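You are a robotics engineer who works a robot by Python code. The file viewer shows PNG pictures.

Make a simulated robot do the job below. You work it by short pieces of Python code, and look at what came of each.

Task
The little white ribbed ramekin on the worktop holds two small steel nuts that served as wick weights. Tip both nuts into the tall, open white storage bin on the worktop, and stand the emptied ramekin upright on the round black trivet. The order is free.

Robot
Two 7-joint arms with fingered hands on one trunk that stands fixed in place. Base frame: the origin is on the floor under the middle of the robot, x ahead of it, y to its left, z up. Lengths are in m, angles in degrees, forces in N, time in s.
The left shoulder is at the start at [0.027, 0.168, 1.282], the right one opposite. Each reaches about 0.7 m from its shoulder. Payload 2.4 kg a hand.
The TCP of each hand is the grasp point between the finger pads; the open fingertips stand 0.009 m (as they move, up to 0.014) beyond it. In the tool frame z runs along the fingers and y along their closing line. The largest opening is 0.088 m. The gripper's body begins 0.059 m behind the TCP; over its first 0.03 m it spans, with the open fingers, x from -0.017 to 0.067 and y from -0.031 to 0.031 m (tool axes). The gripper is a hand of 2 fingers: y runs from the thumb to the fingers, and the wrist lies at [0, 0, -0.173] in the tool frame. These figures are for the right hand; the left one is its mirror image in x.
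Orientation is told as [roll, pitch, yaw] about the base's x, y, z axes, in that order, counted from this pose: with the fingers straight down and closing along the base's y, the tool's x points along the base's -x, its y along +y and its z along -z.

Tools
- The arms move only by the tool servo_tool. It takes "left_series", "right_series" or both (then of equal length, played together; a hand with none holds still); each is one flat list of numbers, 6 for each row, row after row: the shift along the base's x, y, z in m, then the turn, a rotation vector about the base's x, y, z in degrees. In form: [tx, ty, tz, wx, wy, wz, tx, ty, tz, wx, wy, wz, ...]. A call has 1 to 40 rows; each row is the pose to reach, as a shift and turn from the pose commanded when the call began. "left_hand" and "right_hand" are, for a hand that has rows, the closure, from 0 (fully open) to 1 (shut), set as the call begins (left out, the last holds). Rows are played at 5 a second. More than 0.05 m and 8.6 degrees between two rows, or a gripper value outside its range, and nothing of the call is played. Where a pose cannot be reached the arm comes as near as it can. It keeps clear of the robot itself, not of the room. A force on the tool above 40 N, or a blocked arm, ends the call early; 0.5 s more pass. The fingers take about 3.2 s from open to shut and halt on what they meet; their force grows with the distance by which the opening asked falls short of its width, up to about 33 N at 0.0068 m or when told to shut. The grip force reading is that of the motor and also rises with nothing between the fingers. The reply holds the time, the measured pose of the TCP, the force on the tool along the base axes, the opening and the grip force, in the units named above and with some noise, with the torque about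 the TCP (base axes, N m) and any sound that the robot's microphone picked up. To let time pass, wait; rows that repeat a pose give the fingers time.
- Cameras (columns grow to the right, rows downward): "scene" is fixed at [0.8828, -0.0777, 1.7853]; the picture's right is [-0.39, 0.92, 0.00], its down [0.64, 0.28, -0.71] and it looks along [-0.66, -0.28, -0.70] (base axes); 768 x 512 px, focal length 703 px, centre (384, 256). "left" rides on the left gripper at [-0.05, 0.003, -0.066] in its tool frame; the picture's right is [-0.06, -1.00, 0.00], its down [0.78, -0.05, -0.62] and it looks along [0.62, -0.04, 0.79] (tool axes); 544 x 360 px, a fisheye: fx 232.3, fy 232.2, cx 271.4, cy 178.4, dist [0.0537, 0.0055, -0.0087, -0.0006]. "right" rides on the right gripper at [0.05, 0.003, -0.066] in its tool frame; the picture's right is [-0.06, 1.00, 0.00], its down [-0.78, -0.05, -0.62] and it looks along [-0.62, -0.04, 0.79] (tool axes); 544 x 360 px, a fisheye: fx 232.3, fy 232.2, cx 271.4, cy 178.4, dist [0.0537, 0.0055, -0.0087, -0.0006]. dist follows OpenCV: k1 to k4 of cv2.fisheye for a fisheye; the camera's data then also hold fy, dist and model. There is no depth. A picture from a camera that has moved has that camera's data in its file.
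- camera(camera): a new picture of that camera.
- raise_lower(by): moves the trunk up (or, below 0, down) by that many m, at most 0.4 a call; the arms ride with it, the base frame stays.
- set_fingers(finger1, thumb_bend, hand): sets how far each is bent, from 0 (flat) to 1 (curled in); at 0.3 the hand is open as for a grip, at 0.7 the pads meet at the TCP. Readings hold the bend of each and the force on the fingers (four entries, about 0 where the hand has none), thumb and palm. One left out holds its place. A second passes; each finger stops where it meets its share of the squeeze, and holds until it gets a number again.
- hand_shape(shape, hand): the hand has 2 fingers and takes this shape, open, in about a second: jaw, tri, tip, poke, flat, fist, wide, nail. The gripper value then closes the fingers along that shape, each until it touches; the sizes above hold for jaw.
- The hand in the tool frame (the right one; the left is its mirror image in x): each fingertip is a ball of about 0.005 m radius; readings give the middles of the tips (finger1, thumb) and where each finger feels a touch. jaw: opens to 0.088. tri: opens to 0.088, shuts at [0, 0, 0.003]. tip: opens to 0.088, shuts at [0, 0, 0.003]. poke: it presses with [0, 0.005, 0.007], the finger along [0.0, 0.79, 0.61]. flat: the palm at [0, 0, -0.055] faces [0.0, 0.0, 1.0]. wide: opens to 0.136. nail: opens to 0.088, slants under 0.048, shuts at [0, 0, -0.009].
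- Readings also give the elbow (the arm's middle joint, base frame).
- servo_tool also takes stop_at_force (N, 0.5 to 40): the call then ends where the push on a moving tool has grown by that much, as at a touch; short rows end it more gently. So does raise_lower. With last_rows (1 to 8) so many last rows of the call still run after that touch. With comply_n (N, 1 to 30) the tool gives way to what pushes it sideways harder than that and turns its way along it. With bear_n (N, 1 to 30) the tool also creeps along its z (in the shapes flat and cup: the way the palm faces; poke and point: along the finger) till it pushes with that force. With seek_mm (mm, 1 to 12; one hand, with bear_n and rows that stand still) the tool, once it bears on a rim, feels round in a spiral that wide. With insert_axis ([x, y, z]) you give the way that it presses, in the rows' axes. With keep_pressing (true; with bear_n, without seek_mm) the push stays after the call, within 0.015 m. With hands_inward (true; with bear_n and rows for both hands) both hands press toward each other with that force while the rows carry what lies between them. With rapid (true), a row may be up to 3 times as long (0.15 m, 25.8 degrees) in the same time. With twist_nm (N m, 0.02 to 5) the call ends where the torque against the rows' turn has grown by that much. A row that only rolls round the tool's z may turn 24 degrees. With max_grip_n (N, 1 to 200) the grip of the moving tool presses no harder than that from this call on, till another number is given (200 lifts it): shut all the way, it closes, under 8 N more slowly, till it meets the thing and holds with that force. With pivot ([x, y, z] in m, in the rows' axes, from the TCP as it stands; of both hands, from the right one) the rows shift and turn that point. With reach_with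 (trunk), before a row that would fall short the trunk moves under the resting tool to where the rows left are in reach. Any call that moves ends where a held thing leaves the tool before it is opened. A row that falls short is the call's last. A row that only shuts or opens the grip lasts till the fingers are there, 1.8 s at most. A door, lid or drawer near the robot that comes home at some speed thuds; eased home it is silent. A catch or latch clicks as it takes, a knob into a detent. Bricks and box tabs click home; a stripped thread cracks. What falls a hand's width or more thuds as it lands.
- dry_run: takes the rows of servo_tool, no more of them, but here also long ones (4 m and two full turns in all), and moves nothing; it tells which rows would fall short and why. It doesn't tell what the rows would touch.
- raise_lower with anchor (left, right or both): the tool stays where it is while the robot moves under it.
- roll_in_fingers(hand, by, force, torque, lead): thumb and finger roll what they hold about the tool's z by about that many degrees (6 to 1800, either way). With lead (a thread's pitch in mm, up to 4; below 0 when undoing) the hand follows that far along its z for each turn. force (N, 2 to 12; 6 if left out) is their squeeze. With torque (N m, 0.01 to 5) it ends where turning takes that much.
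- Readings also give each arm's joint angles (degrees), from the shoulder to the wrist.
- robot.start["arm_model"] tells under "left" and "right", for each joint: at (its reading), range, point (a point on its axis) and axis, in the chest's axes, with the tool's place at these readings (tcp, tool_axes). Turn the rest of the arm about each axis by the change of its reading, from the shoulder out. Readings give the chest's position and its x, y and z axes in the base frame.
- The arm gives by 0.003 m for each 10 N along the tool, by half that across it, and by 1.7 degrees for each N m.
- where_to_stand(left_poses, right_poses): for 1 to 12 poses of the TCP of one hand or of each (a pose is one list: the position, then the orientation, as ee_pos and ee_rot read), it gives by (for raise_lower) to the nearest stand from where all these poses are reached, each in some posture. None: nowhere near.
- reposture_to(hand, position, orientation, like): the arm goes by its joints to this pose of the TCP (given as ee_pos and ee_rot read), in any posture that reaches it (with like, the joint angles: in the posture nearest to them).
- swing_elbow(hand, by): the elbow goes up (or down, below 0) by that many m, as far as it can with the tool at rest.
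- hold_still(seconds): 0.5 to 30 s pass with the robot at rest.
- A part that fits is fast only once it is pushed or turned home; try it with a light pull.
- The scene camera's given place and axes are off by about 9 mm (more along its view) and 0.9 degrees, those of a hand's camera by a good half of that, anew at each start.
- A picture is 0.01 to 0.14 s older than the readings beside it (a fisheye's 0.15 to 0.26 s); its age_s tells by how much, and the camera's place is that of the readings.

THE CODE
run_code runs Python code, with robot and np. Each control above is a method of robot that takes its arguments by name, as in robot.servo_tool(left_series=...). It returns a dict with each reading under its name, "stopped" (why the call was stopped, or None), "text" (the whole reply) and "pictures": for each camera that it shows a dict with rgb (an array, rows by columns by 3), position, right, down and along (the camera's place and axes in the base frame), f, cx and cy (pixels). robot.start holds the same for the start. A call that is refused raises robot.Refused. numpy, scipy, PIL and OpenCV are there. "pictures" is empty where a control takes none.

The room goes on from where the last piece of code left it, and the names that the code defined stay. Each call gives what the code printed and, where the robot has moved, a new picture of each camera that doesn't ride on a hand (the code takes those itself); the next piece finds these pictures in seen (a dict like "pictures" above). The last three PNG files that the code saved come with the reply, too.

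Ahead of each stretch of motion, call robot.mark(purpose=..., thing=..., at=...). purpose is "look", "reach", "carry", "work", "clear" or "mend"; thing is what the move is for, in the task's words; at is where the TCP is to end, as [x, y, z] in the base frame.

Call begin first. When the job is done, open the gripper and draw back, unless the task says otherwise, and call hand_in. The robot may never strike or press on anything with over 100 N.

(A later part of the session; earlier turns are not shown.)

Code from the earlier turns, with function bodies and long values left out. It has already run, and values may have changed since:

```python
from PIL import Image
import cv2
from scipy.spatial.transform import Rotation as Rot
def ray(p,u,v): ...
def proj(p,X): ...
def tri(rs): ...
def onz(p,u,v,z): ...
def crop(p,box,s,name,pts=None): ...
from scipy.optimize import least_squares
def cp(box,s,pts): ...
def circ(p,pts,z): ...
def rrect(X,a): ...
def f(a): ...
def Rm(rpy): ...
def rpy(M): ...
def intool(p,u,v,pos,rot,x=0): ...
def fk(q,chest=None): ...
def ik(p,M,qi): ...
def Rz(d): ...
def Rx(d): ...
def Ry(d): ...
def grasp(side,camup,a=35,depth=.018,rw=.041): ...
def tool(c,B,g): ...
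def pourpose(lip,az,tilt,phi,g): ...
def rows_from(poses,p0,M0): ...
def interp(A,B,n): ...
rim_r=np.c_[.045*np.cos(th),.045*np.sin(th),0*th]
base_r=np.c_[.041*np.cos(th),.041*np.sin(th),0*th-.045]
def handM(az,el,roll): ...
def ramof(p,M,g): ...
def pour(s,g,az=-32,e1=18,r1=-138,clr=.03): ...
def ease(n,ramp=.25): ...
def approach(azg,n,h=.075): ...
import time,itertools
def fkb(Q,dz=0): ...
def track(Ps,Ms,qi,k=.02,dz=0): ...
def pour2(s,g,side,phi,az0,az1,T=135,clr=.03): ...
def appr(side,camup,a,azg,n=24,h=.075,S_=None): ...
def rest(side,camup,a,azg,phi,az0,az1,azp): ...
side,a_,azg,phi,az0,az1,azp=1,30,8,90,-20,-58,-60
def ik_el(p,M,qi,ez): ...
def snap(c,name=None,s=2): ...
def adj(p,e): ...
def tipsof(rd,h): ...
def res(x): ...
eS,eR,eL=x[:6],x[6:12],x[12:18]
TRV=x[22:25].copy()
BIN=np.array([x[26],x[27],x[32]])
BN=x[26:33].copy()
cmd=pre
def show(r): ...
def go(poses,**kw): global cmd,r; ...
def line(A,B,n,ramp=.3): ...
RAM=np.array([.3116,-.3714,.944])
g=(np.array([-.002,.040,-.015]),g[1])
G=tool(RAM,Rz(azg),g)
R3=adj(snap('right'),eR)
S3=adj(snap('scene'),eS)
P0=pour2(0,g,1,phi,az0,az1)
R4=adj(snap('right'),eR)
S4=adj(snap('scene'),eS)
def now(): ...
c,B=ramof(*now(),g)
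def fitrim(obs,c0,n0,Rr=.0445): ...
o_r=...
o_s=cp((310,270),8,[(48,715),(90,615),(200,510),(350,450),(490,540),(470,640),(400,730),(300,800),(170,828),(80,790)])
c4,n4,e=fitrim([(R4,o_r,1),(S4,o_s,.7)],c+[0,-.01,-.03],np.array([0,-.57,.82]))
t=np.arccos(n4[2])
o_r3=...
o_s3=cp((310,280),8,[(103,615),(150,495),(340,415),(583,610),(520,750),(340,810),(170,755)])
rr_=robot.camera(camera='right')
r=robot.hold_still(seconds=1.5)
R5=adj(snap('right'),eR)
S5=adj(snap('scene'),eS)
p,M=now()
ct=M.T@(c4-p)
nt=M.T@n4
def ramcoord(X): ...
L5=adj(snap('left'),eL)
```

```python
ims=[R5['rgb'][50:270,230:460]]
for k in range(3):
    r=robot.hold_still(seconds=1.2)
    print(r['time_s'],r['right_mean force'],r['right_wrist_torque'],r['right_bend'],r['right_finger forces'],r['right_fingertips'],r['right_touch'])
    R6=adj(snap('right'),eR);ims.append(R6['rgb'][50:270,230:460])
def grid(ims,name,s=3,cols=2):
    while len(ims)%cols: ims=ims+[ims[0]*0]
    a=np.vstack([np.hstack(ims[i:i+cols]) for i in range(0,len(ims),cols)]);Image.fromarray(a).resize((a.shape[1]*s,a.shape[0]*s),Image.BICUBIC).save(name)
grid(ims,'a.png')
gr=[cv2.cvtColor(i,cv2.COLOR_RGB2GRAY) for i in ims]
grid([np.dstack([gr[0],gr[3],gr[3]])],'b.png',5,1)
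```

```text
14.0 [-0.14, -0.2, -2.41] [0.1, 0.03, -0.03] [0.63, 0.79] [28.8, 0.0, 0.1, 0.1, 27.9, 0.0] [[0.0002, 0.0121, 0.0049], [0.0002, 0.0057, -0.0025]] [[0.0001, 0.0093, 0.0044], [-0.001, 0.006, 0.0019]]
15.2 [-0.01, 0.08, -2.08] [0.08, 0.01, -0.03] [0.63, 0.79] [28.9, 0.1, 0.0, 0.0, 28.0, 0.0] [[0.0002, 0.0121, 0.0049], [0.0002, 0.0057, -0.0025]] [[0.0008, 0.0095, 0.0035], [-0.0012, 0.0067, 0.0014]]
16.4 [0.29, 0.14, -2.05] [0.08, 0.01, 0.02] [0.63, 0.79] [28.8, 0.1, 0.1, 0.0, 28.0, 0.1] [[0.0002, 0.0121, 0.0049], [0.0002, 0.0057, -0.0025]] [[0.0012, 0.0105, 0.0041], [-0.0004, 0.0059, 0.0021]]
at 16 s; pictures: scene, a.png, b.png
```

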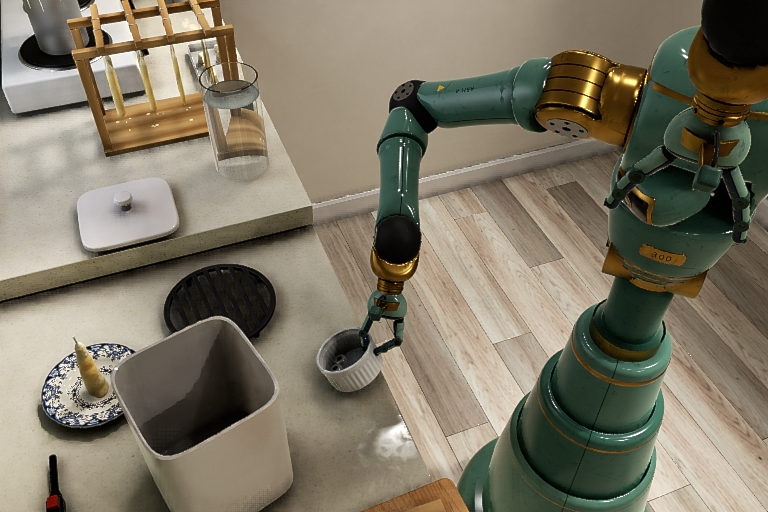

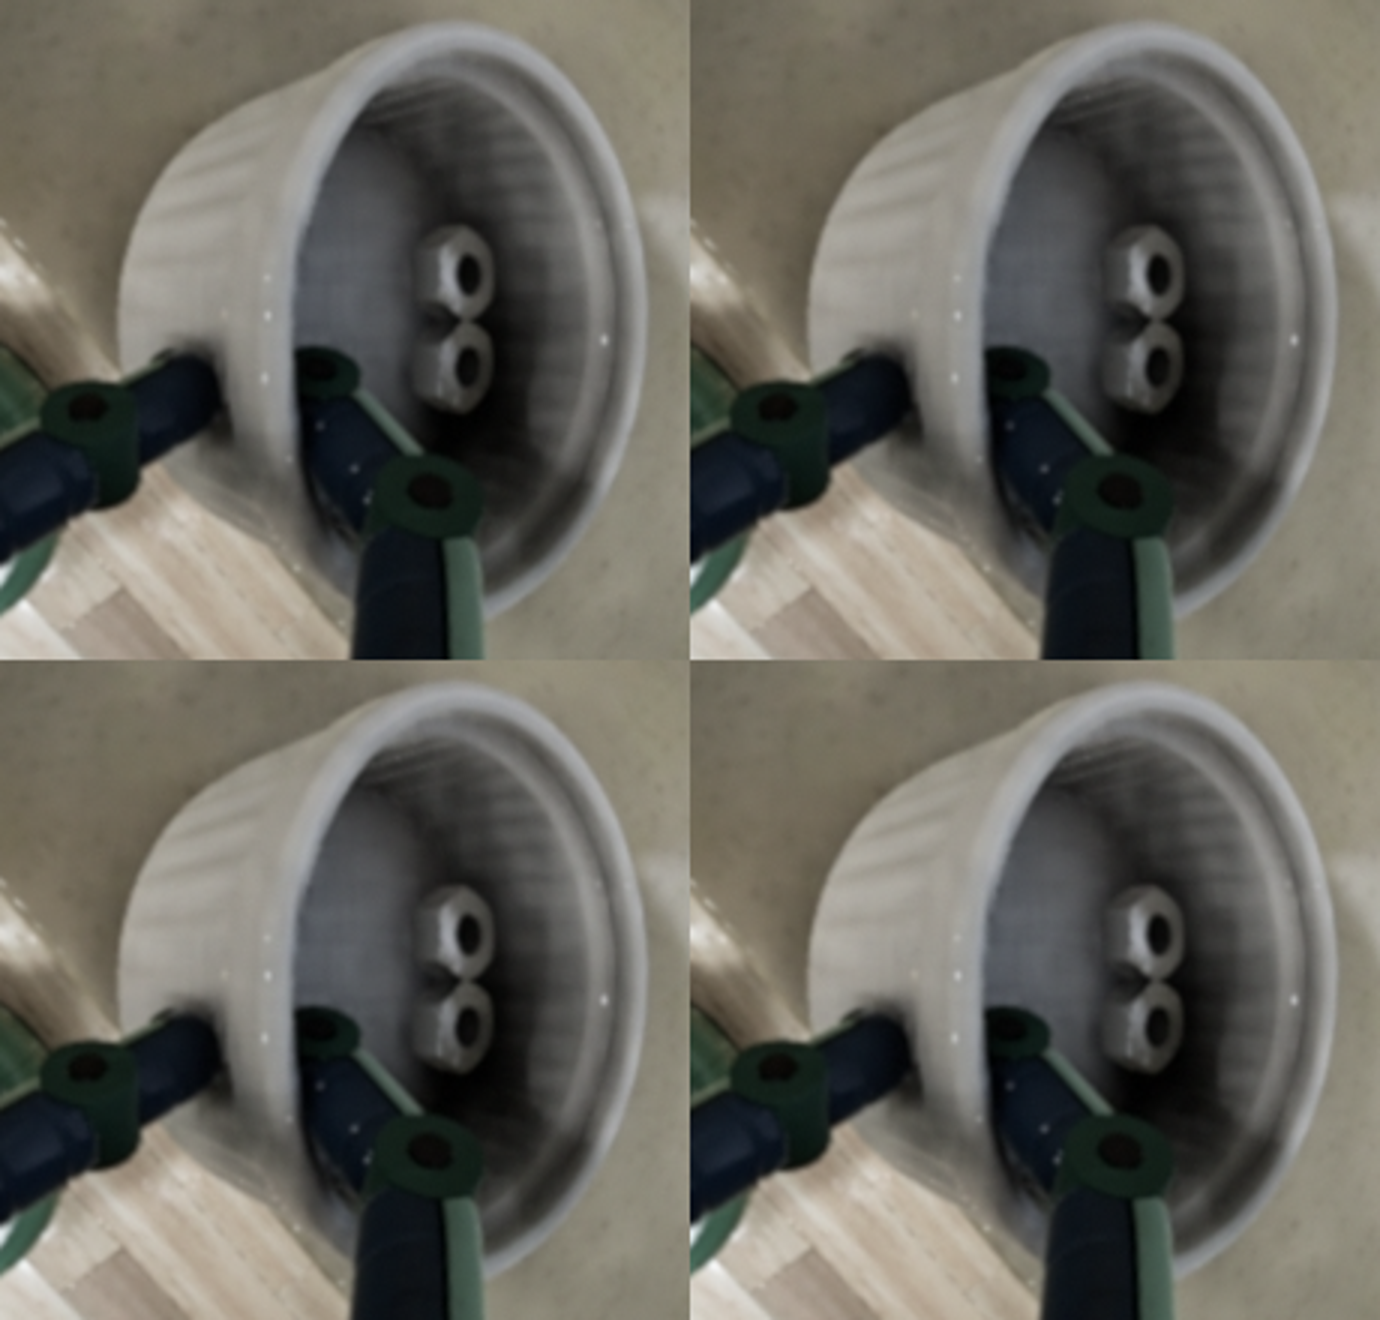

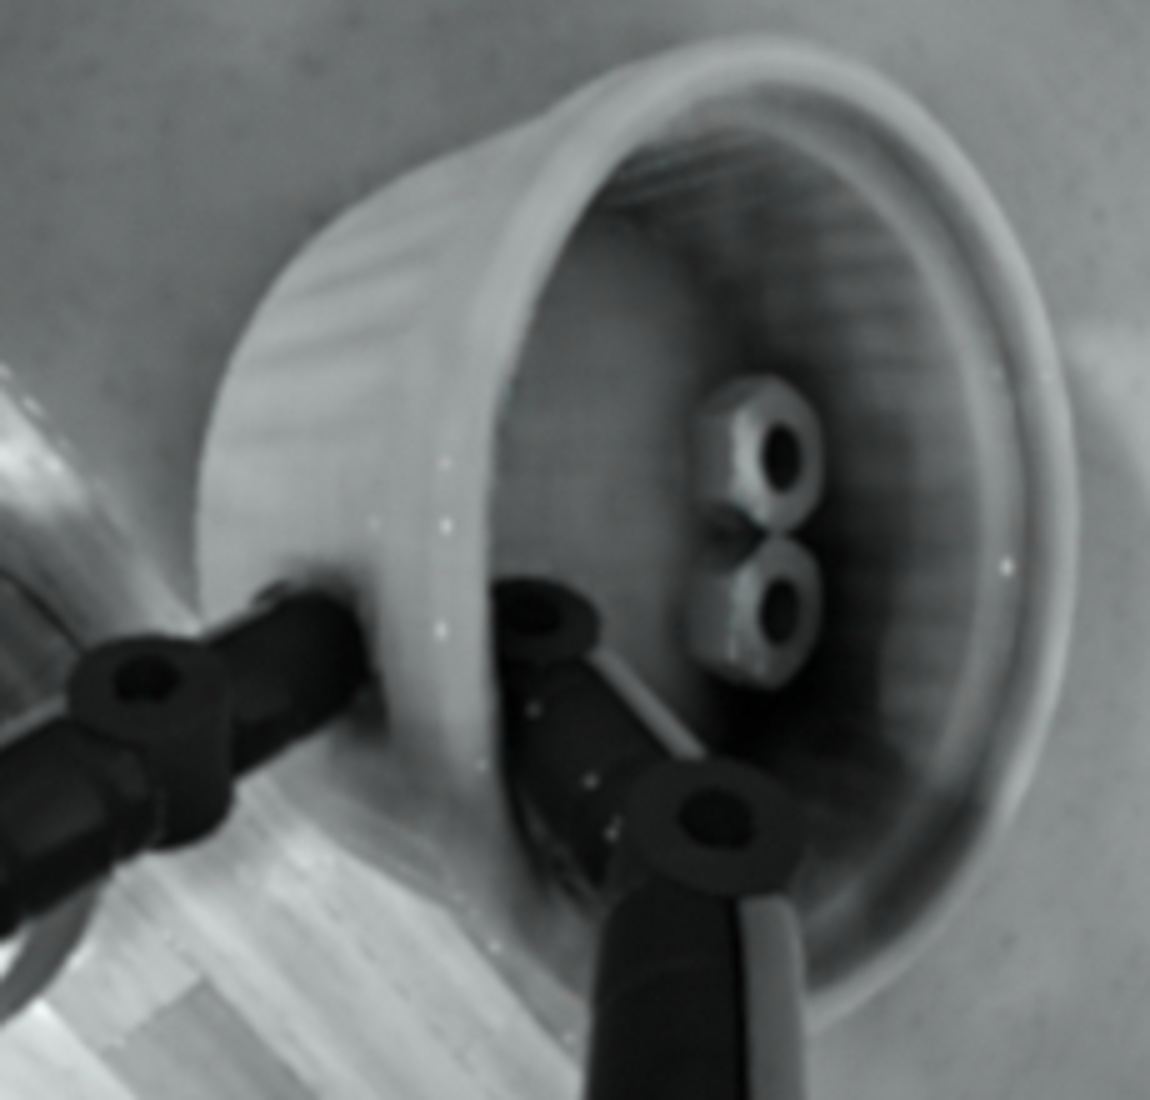

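```python
o_r5=cp((150,20),3,[(697,110),(790,150),(857,270),(887,410),(867,550),(803,658),(737,705),(535,560),(521,430),(528,290),(565,190),(627,127)])
o_s5=cp((310,270),8,[(53,720),(96,618),(205,515),(355,457),(490,545),(470,645),(400,735),(300,803),(170,831),(83,793)])
c5,n5,e=fitrim([(R5,o_r5,1),(S5,o_s5,.7)],c4,n4/np.linalg.norm(n4));print(c5,n5,e,np.degrees(np.arccos(n5[2])))
def mkgrasp(c,n,pose,pin=np.array([0,.009,.002])):
    p,M=pose;n=n/np.linalg.norm(n);y=p+M@pin-c;y-=n*(y@n);y/=np.linalg.norm(y);B=np.c_[np.cross(y,n),y,n]
    return (B.T@(p-c),B.T@M)
g2=mkgrasp(c5,n5,now());print(g2)
def bindist(X):
    d=rrect(X,BN);dz=np.maximum(X[:,2]-BN[6],0);return np.hypot(np.maximum(np.abs(d)-.003,0),dz)
SPH=np.array([[.05,0,-.072,.022],[.035,0,-.09,.02],[0,0,-.08,.036],[-.03,0,-.07,.018],[-.03,0,-.09,.018],[0,0,-.125,.028],[0,0,-.173,.045],[0,.028,-.027,.01],[0,-.025,-.027,.01]])
def clear(pose,g):
    c,B=ramof(*pose,g);X=np.vstack([c+rim_r@B.T,c+base_r@B.T])
    return bindist(X).min(),(bindist(pose[0]+SPH[:,:3]@pose[1].T)-SPH[:,3]).min(),X[:,2].min(),np.degrees(np.arccos(B[2,2]))
def PT_(t,g=None,clr=.028): return pour2(t/140,g or g2,1,78,-12,-68,T=140,clr=clr)
for t in (28,45,60,75,90,105,120,135,150):
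    P_=PT_(t);c,B=ramof(*P_,g2);X=c+rim_r@B.T
    print(t,P_[0].round(3),P_[1][:,2].round(2),np.round(clear(P_,g2),3),'lip',X[X[:,2].argmin()].round(3),'n',B[:,2].round(2),'wr',np.linalg.norm(P_[0]-.173*P_[1][:,2]-[.027,-.167,1.282]).round(3))
def bez(ctrl,MA,MB,n,ramp=.3,rot=(0,1)):
    u=np.linspace(0,1,400)[:,None];c=[np.array(v) for v in ctrl]
    X=(1-u)**3*c[0]+3*u*(1-u)**2*c[1]+3*u*u*(1-u)*c[2]+u**3*c[3]
    L_=np.r_[0,np.cumsum(np.linalg.norm(np.diff(X,axis=0),axis=1))];L_/=L_[-1]
    w=Rot.from_matrix(MB@MA.T).as_rotvec();out=[]
    for s in ease(n,ramp):
        k=np.clip((s-rot[0])/(rot[1]-rot[0]),0,1)
        out.append((np.array([np.interp(s,L_,X[:,i]) for i in range(3)]),Rot.from_rotvec(w*k).as_matrix()@MA))
    return out
E0=PT_(30)
carry=bez([cmd[0],cmd[0]+[0.01,0,.17],E0[0]+[-.17,.05,.025],E0[0]],cmd[1],E0[1],20)
print(np.array([clear(P_,g2) for P_ in carry]).round(3).T)
pl=tool(TRV+[0,0,.044],Rz(-60),g2);ov=tool(TRV+[0.04,0.04,.22],Rz(-60),g2)
print(robot.dry_run(right_series=rows_from(carry[1::2]+[PT_(t) for t in (45,60,75,90,105,120,135,150,120,90,60,30)]+[ov,pl],*cmd))['text'])
```

```text
[ 0.3164 -0.3835  0.9605] [ 0.0815 -0.4443  0.8921] 0.0020198258781258804 26.855998275594725
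(array([-0.0001,  0.0506, -0.0206]), array([[ 0.8734, -0.0905,  0.4785],
       [ 0.1442, -0.8905, -0.4315],
       [ 0.4651,  0.4459, -0.7648]]))
28 [ 0.523 -0.382  1.209] [ 0.35 -0.17 -0.92] [ 0.038  0.112  1.145 28.   ] lip [ 0.493 -0.471  1.183] n [-0.09 -0.46  0.88] wr 0.481
45 [ 0.542 -0.386  1.225] [ 0.41  0.05 -0.91] [ 0.041  0.122  1.144 45.   ] lip [ 0.506 -0.46   1.173] n [-0.22 -0.67  0.71] wr 0.508
60 [ 0.555 -0.399  1.233] [ 0.51  0.21 -0.83] [ 0.041  0.124  1.142 60.   ] lip [ 0.518 -0.454  1.161] n [-0.35 -0.79  0.5 ] wr 0.525
75 [ 0.559 -0.421  1.235] [ 0.63  0.33 -0.7 ] [ 0.035  0.123  1.141 75.   ] lip [ 0.527 -0.453  1.149] n [-0.48 -0.84  0.26] wr 0.531
90 [ 0.551 -0.444  1.236] [ 0.76  0.4  -0.52] [ 0.038  0.118  1.141 90.   ] lip [ 0.529 -0.453  1.141] n [-0.59 -0.81  0.  ] wr 0.525
105 [ 0.536 -0.465  1.238] [ 0.87  0.4  -0.31] [  0.049   0.107   1.141 105.   ] lip [ 0.53  -0.454  1.141] n [-0.65 -0.72 -0.26] wr 0.513
120 [ 0.516 -0.484  1.233] [ 0.94  0.34 -0.07] [  0.055   0.09    1.141 120.   ] lip [ 0.53  -0.455  1.141] n [-0.64 -0.58 -0.5 ] wr 0.498
135 [ 0.494 -0.497  1.223] [0.96 0.23 0.17] [  0.052   0.063   1.141 135.   ] lip [ 0.529 -0.456  1.141] n [-0.57 -0.42 -0.71] wr 0.485
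150 [ 0.472 -0.504  1.206] [0.91 0.09 0.4 ] [  0.047   0.037   1.141 150.   ] lip [ 0.528 -0.457  1.141] n [-0.43 -0.25 -0.87] wr 0.477
[[ 0.102  0.102  0.102  0.102  0.101  0.098  0.095  0.09   0.083  0.077
   0.073  0.06   0.048  0.04   0.036  0.035  0.036  0.037  0.038  0.038]
 [ 0.154  0.153  0.151  0.149  0.146  0.144  0.146  0.149  0.148  0.145
   0.142  0.138  0.133  0.127  0.121  0.117  0.115  0.114  0.113  0.113]
 [ 0.905  0.914  0.929  0.949  0.972  0.997  1.021  1.045  1.069  1.09
   1.109  1.125  1.137  1.144  1.148  1.149  1.148  1.146  1.145  1.145]
 [26.55  26.668 26.851 27.084 27.347 27.619 27.883 28.135 28.376 28.606
  28.824 29.031 29.226 29.409 29.579 29.727 29.845 29.931 29.983 30.   ]]
right hand would fall short: row 13, 14, 20, 24 (row 13: joint 1, 2 at its end (1 is at the shoulder); short by 0.016 m and 11.0 degrees; another posture of the arm reaches the last pose; with reach_with the robot looks for a place from which the rows are in reach)
right fingertips at the last pose, as now bent (base frame): [[0.317, -0.603, 0.944], [0.323, -0.596, 0.947]]
at 16 s; pictures: scene
```

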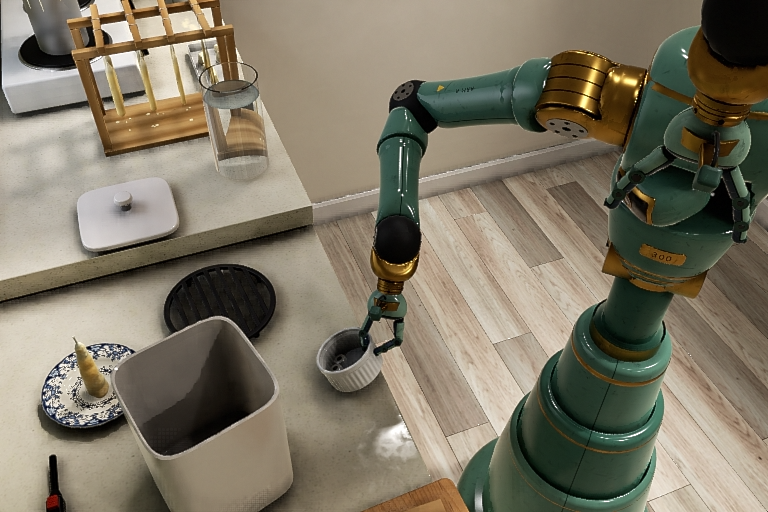

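```python
def pour3(t,g,phi,az0,az1,clr=.028,back0=.045,back1=.008):
    d=np.array([np.cos(np.radians(phi)),-np.sin(np.radians(phi)),0])
    B=Rz(az0+(az1-az0)*(t-30)/100)@Rot.from_rotvec(np.cross([0,0,1],d)*np.radians(t)).as_matrix()
    M=B@g[1];c=-B@g[0];n=B[:,2];rim=c+rim_r@B.T;base=c+base_r@B.T;lip=c+B@d*.045
    w=np.clip((t-30)/80,0,1);w=w*w*(3-2*w)
    ref=lip+.008*n
    p=np.r_[BIN[:2]+(back0*(1-w)+back1*w)*np.array([-.866,.5])-ref[:2],0]
    p[2]=BIN[2]+clr-min(rim[:,2].min(),base[:,2].min())
    return p,M
qn=np.array(r['right_joint angles'])
for prm in [(80,-25,-60),(80,-35,-65),(80,-45,-75),(90,-25,-55),(90,-40,-65),(90,-50,-75)]:
    E0=pour3(30,g2,*prm)
    carry=bez([cmd[0],cmd[0]+[0.04,0,.15],E0[0]+[-.14,.04,.025],E0[0]],cmd[1],E0[1],20)
    pl=tool(TRV+[0,0,.044],Rz(-15),g2);ov=tool(TRV+[0.04,0.04,.22],Rz(-15),g2)
    pp=[pour3(t,g2,*prm) for t in (45,60,75,90,105,120,135,150,120,90,60,30)]
    print(prm,'wr',max(np.linalg.norm(P_[0]-.173*P_[1][:,2]-[.027,-.167,1.282]) for P_ in pp).round(3),'clr',np.array([clear(P_,g2)[:2] for P_ in carry+pp]).min(0))
    pth=carry+pp+interp(pp[-1],ov,5)+interp(ov,pl,5)
    Qx,Ex=track(np.array([[p for p,M in pth]]),np.array([[M for p,M in pth]]),qn,k=0)
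    print('  ',Qx[0].min(0).round(),Qx[0].max(0).round(),Ex.max().round(4))
    print('  ',robot.dry_run(right_series=rows_from(carry+pp+[ov,pl],*cmd))['text'].split('\n')[0][:150])
```

```text
(80, -25, -60) wr 0.512 clr [0.03   0.0382]
   [ -66.   63.  -46.   35. -130.  -25. -128.] [-11. 147.  62. 126.  90.  71. -37.] 0.1717
   every row is in reach
(80, -35, -65) wr 0.501 clr [0.031  0.0382]
   [ -66.   63.  -48.   45. -130.  -25. -136.] [-10. 147.  64. 126.  93.  72. -30.] 0.196
   every row is in reach
(80, -45, -75) wr 0.507 clr [0.0296 0.0395]
   [ -33.   24.  -75.   40. -148.   35.  -73.] [ 89.  97.  43. 126. -79. 109. -27.] 0.0034
   every row is in reach
(90, -25, -55) wr 0.477 clr [0.031  0.0361]
   [ -66.   63.  -44.   60. -130.  -25. -153.] [-11. 147.  66. 127. 102.  71. -33.] 0.2005
   every row is in reach
(90, -40, -65) wr 0.491 clr [0.029  0.0384]
   [ -33.   21.  -75.   52. -148.   29.  -73.] [ 85.  97.  41. 127. -75. 107. -22.] 0.0195
   every row is in reach
(90, -50, -75) wr 0.512 clr [0.0258 0.0427]
   [ -33.   28.  -66.   34. -154.   -6.  -73.] [  89.   98.   23.  127. -120.  107.    3.] 0.0014
   every row is in reach
at 16 s; pictures: scene
```

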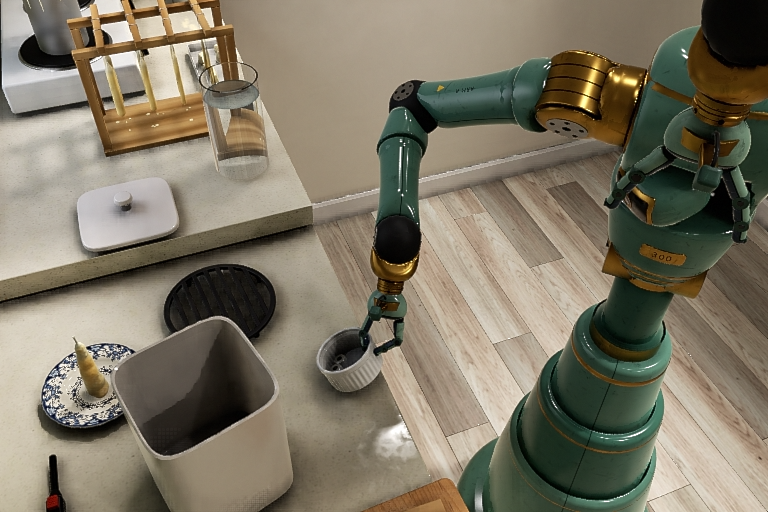

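```python
prm=(84,-38,-64)
E0=pour3(30,g2,*prm)
carry=bez([cmd[0],cmd[0]+[0.04,0,.15],E0[0]+[-.14,.04,.025],E0[0]],cmd[1],E0[1],20,rot=(.02,.8))
pp=[pour3(t,g2,*prm) for t in (45,60,75,90,105,120,135,150,120,90,60,30)]
d=robot.dry_run(right_series=rows_from(carry+pp+[ov,pl],*cmd))['text'];print(d)
cl=np.array([clear(P_,g2) for P_ in carry]);print(cl.min(0),cl.max(0))
if d.startswith('every') and cl[:,0].min()>.025:
    robot.mark(purpose='carry',thing='ramekin',at=[float(v) for v in E0[0]])
    go(carry)
    time.sleep(.3)
    R7=adj(snap('right','r.png'),eR);S7=adj(snap('scene'),eS)
    c,B=ramof(*now(),g2)
    crop(S7,(90,180,420,512),3,'b.png',proj(S7,c+rim_r@B.T))
```

```text
every row is in reach
right fingertips at the last pose, as now bent (base frame): [[0.294, -0.585, 0.944], [0.294, -0.575, 0.947]]
[ 0.0312  0.1077  0.9044 26.51  ] [ 0.1014  0.1536  1.1443 30.    ]
t 21.5 stopped None
  right_ee_pos: [0.5448, -0.3613, 1.209]
  right_ee_rot: [-3.5, 25.4, 135.9]
  right_ft_force: [-0.4, -0.1, -1.1]
  right_wrist_torque: [0.08, -0.07, 0.03]
  right_width: 0.0011
  right_grip_force: 33.2
  right_shape: jaw
  right_bend: [0.63, 0.77]
  right_finger forces: [27.7, 0.0, 0.0, 0.0, 26.7, 0.0]
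  right_fingertips: [[0.0002, 0.0121, 0.0049], [0.0002, 0.0057, -0.0025]]
  right_touch: [[-0.0003, 0.0096, 0.0047], [-0.0004, 0.006, 0.0014]]
  right_joint angles: [84.2, 39.5, -49.1, 56.0, -134.9, 96.1, -43.6]
  right_elbow: [0.2485, -0.3216, 1.272]
  right joints allow a turn about the tool's z of: [220.0, -130.0]
at 22 s; pictures: scene, r.png, b.png
```

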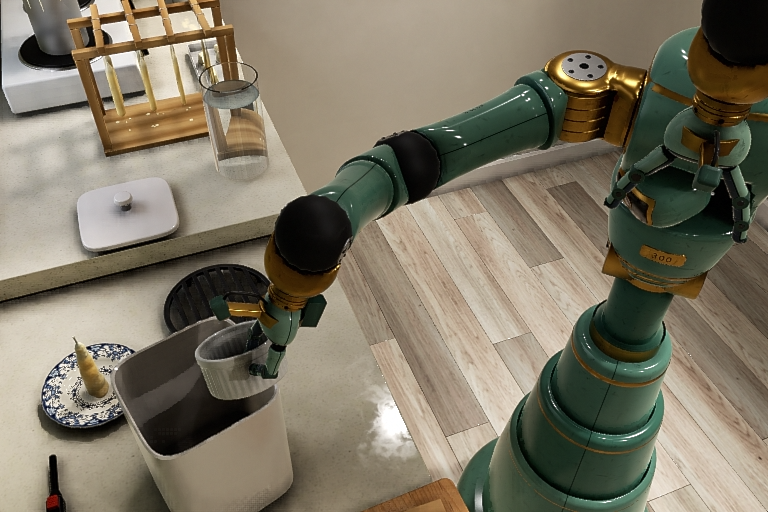

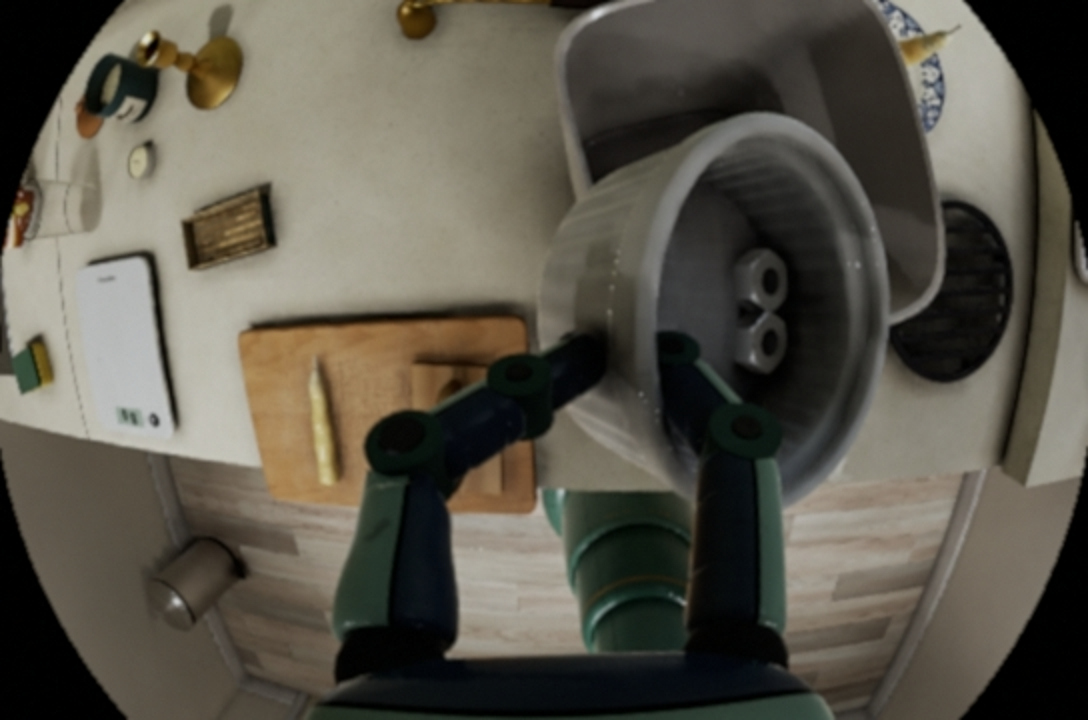

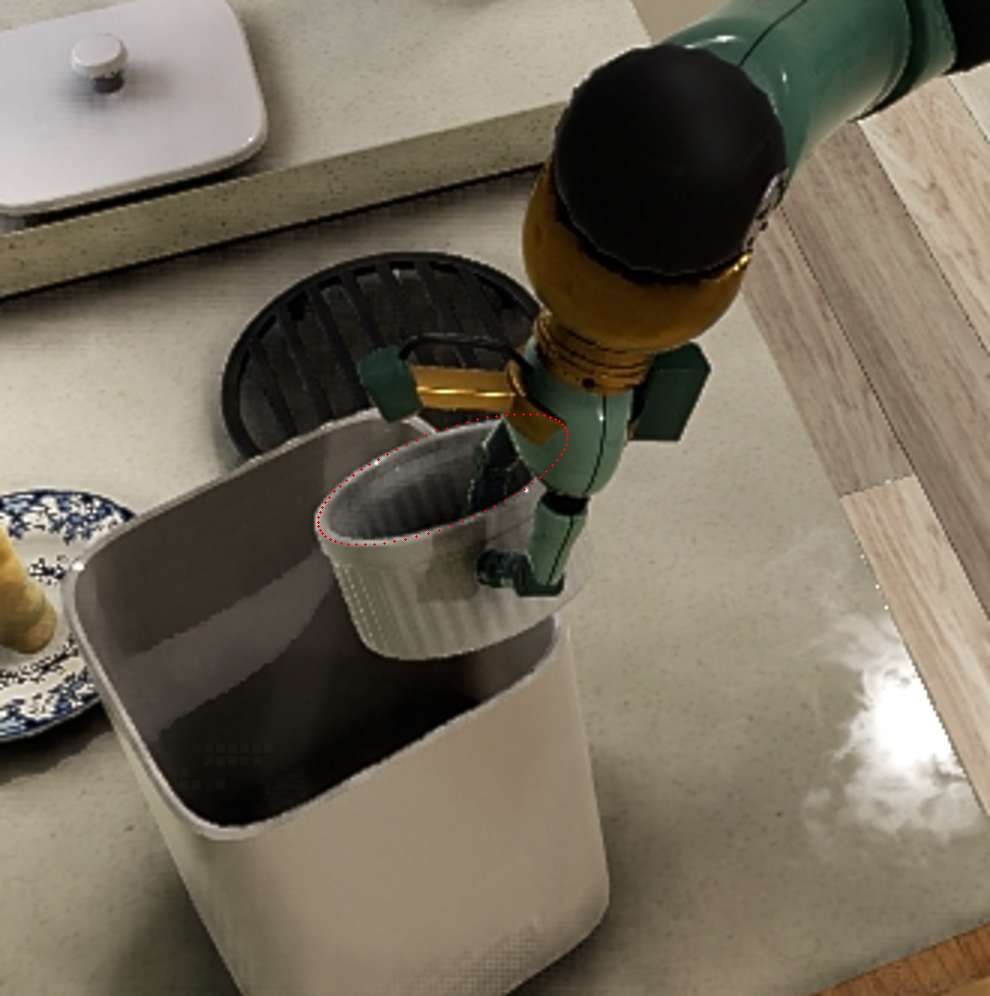

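```python
pts=cp((0,0),2,[(560,55),(570,140),(583,190),(590,15),(890,30),(920,140),(941,250),(925,300)])
dd=rrect(np.array([onz(R7,u,v,BN[6]) for u,v in pts]),BN);print(dd)
ts_=[31.5,35,41,48,55,62,69,75.5,81.5,87,92,96.5,100.5,104.5,108,111.5,115,118,120.5,122]
pp=[pour3(t,g2,*prm) for t in ts_]
step=[np.linalg.norm(Rot.from_matrix(b[1]@a[1].T).as_rotvec(degrees=True)) for a,b in zip([cmd]+pp,pp)];print(max(step))
d=robot.dry_run(right_series=rows_from(pp,*cmd))['text'];print(d)
if np.abs(dd).max()<.01 and d.startswith('every') and max(step)<8.55:
    robot.mark(purpose='work',thing='tip the nuts from the ramekin into the storage bin',at=[float(v) for v in pp[-1][0]])
    go(pp)
    time.sleep(.4)
    R8=adj(snap('right','r.png'),eR);S8=adj(snap('scene'),eS)
    c,B=ramof(*now(),g2)
    crop(S8,(90,180,420,512),3,'b.png',proj(S8,c+rim_r@B.T))
```

```text
[ 0.      0.0021  0.003   0.001   0.0024 -0.0005 -0.0004  0.0006]
7.232446250190632
every row is in reach
right fingertips at the last pose, as now bent (base frame): [[0.509, -0.475, 1.221], [0.501, -0.478, 1.228]]
t 25.9 stopped None
  right_ee_pos: [0.5034, -0.4792, 1.2328]
  right_ee_rot: [-90.0, -11.9, 98.7]
  right_ft_force: [-1.0, -0.9, -2.5]
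  right_wrist_torque: [-0.06, 0.04, 0.02]
  right_width: 0.0011
  right_grip_force: 33.5
  right_shape: jaw
  right_bend: [0.63, 0.77]
  right_finger forces: [25.4, 0.1, 0.0, 0.0, 23.5, 0.0]
  right_fingertips: [[0.0002, 0.0121, 0.0049], [0.0002, 0.0057, -0.0025]]
  right_touch: [[0.0, 0.0099, 0.0039], [0.0012, 0.0069, 0.0008]]
  right_joint angles: [29.1, 50.7, 16.5, 72.2, -85.3, 42.9, -38.7]
  right_elbow: [0.1274, -0.379, 1.1492]
  right joints allow a turn about the tool's z of: [270.0, -130.0]
  heard: thud, thud
at 26 s; pictures: scene, r.png, b.png
```

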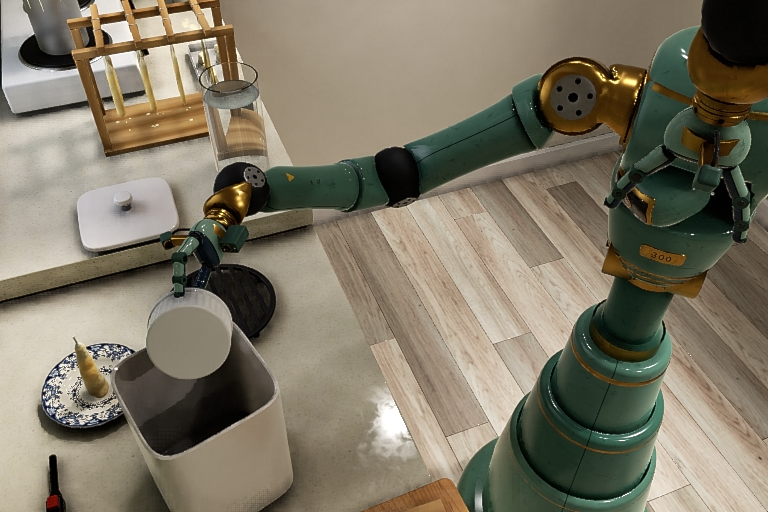

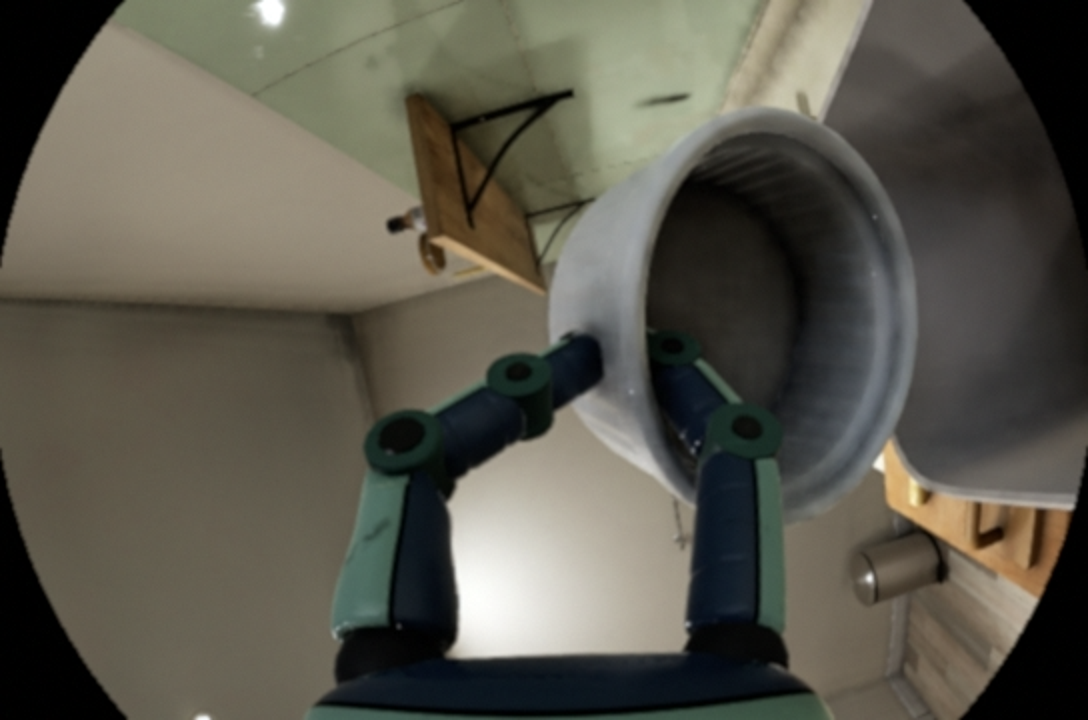

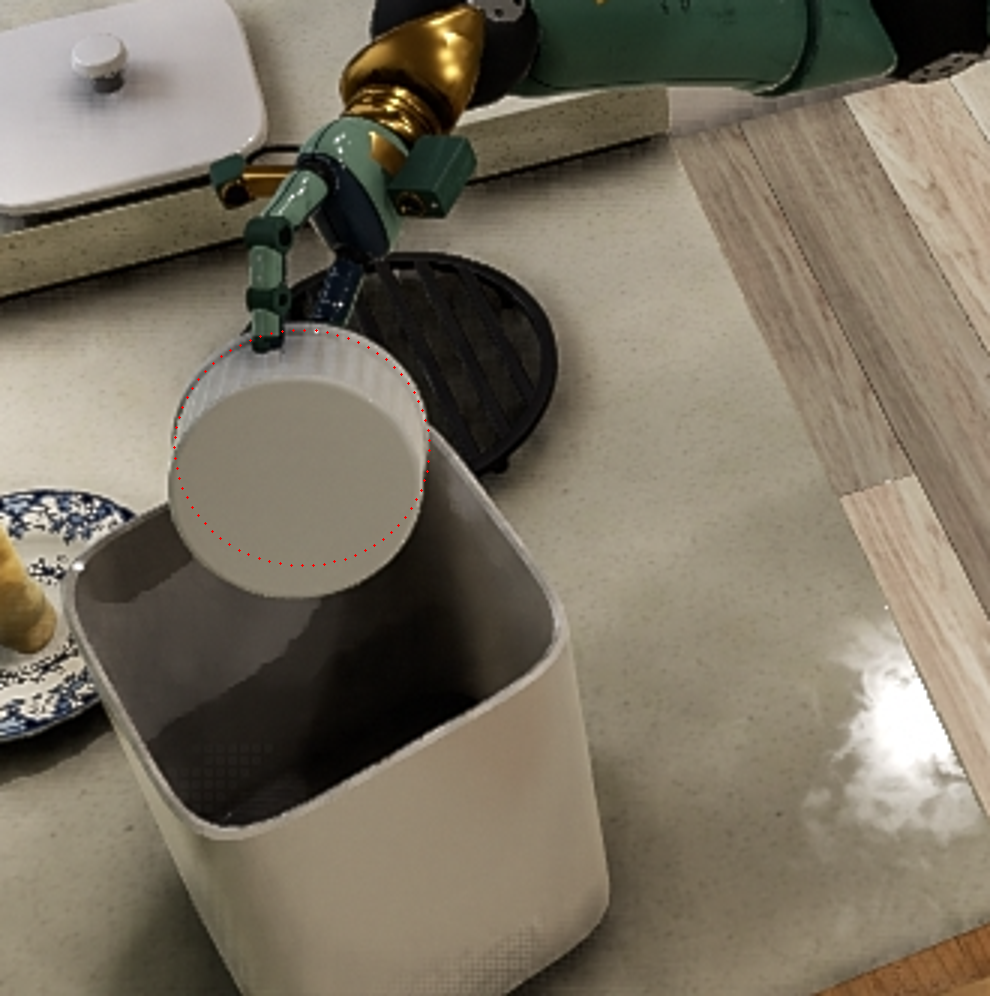

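```python
mask=np.zeros((720,1088),np.uint8)
for poly in ([(540,300),(560,220),(680,140),(760,110),(850,160),(895,300),(870,420),(790,500),(790,720),(690,720),(690,500),(560,400)],[(600,335),(560,340),(490,355),(430,410),(365,420),(335,660),(300,720),(460,720),(455,490),(540,440),(600,380)],[(300,655),(830,655),(830,720),(300,720)]):
    cv2.fillPoly(mask,[np.array(poly)],1)
pc,Mc=now();camT=(Mc.T@(R8['position']-pc),Mc.T@np.c_[R8['right'],R8['down'],R8['along']])
def camat(P_):
    q=dict(R8);q['position']=P_[0]+P_[1]@camT[0];q['right'],q['down'],q['along']=(P_[1]@camT[1]).T;return q
U=np.array([np.cos(BN[2]),np.sin(BN[2]),0]);V=np.array([-U[1],U[0],0])
FL=np.array([np.r_[BIN[:2],.908]+a*U+b*V for a in np.linspace(-.06,.06,9) for b in np.linspace(-.06,.06,9)])
def vis(P_):
    q=camat(P_);uv=(proj(q,FL)*2).astype(int);o=q['position']
    X=o+(FL-o)*((BN[6]-o[2])/(FL[:,2]-o[2]))[:,None]
    ok=(rrect(X,BN)<-.002)&(uv[:,1]>=0)&(uv[:,1]<720)&(np.hypot(uv[:,0]-543,uv[:,1]-357)<535)
    return np.mean([o_ and not mask[v,u] for o_,(u,v) in zip(ok,uv)])
for azr in (-35,-25,-15):
  for t in (0,12,25):
    B=Rz(azr)@Rx(t)
    print(azr,t,[(round(vis((cmd[0]+np.array([-.85,-.5,-.6])*k,B@g2[1])),2)) for k in (0,.02,.04,.06)],np.round(clear((cmd[0]+np.array([-.85,-.5,-.6])*.04,B@g2[1]),g2),3))
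```

```text
-35 0 [np.float64(1.0), np.float64(1.0), np.float64(1.0), np.float64(1.0)] [0.071 0.1   1.185 0.   ]
-35 12 [np.float64(1.0), np.float64(1.0), np.float64(1.0), np.float64(1.0)] [ 0.066  0.106  1.166 12.   ]
-35 25 [np.float64(0.7), np.float64(0.88), np.float64(0.96), np.float64(1.0)] [ 0.056  0.11   1.148 25.   ]
-25 0 [np.float64(1.0), np.float64(1.0), np.float64(1.0), np.float64(1.0)] [0.071 0.098 1.185 0.   ]
-25 12 [np.float64(0.98), np.float64(1.0), np.float64(1.0), np.float64(1.0)] [ 0.065  0.105  1.166 12.   ]
-25 25 [np.float64(0.72), np.float64(0.86), np.float64(0.96), np.float64(1.0)] [ 0.053  0.11   1.148 25.   ]
-15 0 [np.float64(1.0), np.float64(1.0), np.float64(1.0), np.float64(1.0)] [0.071 0.097 1.185 0.   ]
-15 12 [np.float64(0.99), np.float64(1.0), np.float64(1.0), np.float64(1.0)] [ 0.063  0.104  1.166 12.   ]
-15 25 [np.float64(0.69), np.float64(0.84), np.float64(0.96), np.float64(1.0)] [ 0.05   0.111  1.148 25.   ]
at 26 s; pictures: none, as the robot has not moved
```

```python
W=(cmd[0]+np.array([-.04,-.025,-.022]),Rz(-25)@Rx(5)@g2[1])
back=line(cmd,W,20,.22);ss=ease(20,.22)
back=[(np.r_[p[:2],cmd[0][2]+(W[0][2]-cmd[0][2])*s**3],M) for (p,M),s in zip(back,ss)]
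step=[np.linalg.norm(Rot.from_matrix(b[1]@a[1].T).as_rotvec(degrees=True)) for a,b in zip([cmd]+back,back)];print(max(step))
cl=np.array([clear(P_,g2) for P_ in back]);print(cl.min(0))
d=robot.dry_run(right_series=rows_from(back+[ov,pl],*cmd))['text'];print(d)
if d.startswith('every') and max(step)<8.55 and cl[:,:2].min()>.022:
    robot.mark(purpose='carry',thing='ramekin',at=[float(v) for v in pl[0]])
    go(back)
    time.sleep(.4)
    R9=adj(snap('right','r.png'),eR);S9=adj(snap('scene'),eS)
    c,B=ramof(*now(),g2)
    crop(S9,(100,190,260,350),6,'b.png',proj(S9,c+rim_r@B.T))
    crop(R9,(150,20,544,360),3,'a.png',proj(R9,c+rim_r@B.T))
```

```text
7.155967892367495
[0.0253 0.0856 1.1352 5.    ]
every row is in reach
right fingertips at the last pose, as now bent (base frame): [[0.294, -0.585, 0.945], [0.294, -0.575, 0.948]]
t 30.3 stopped None
  right_ee_pos: [0.465, -0.5034, 1.2116]
  right_ee_rot: [24.7, 28.4, 161.7]
  right_ft_force: [-0.8, -0.4, -1.3]
  right_wrist_torque: [0.09, -0.01, -0.01]
  right_width: 0.0012
  right_grip_force: 33.1
  right_shape: jaw
  right_bend: [0.63, 0.77]
  right_finger forces: [26.2, 0.0, 0.0, 0.0, 26.2, 0.0]
  right_fingertips: [[0.0002, 0.0121, 0.0049], [-0.0001, 0.0049, -0.0021]]
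  right_touch: [[-0.0002, 0.0102, 0.0044], [-0.0009, 0.0061, 0.0019]]
  right_joint angles: [76.1, 60.0, -47.2, 69.4, -142.1, 95.0, -71.6]
  right_elbow: [0.1788, -0.3907, 1.2595]
  right joints allow a turn about the tool's z of: [250.0, -100.0]
at 30 s; pictures: scene, r.png, b.png, a.png
```

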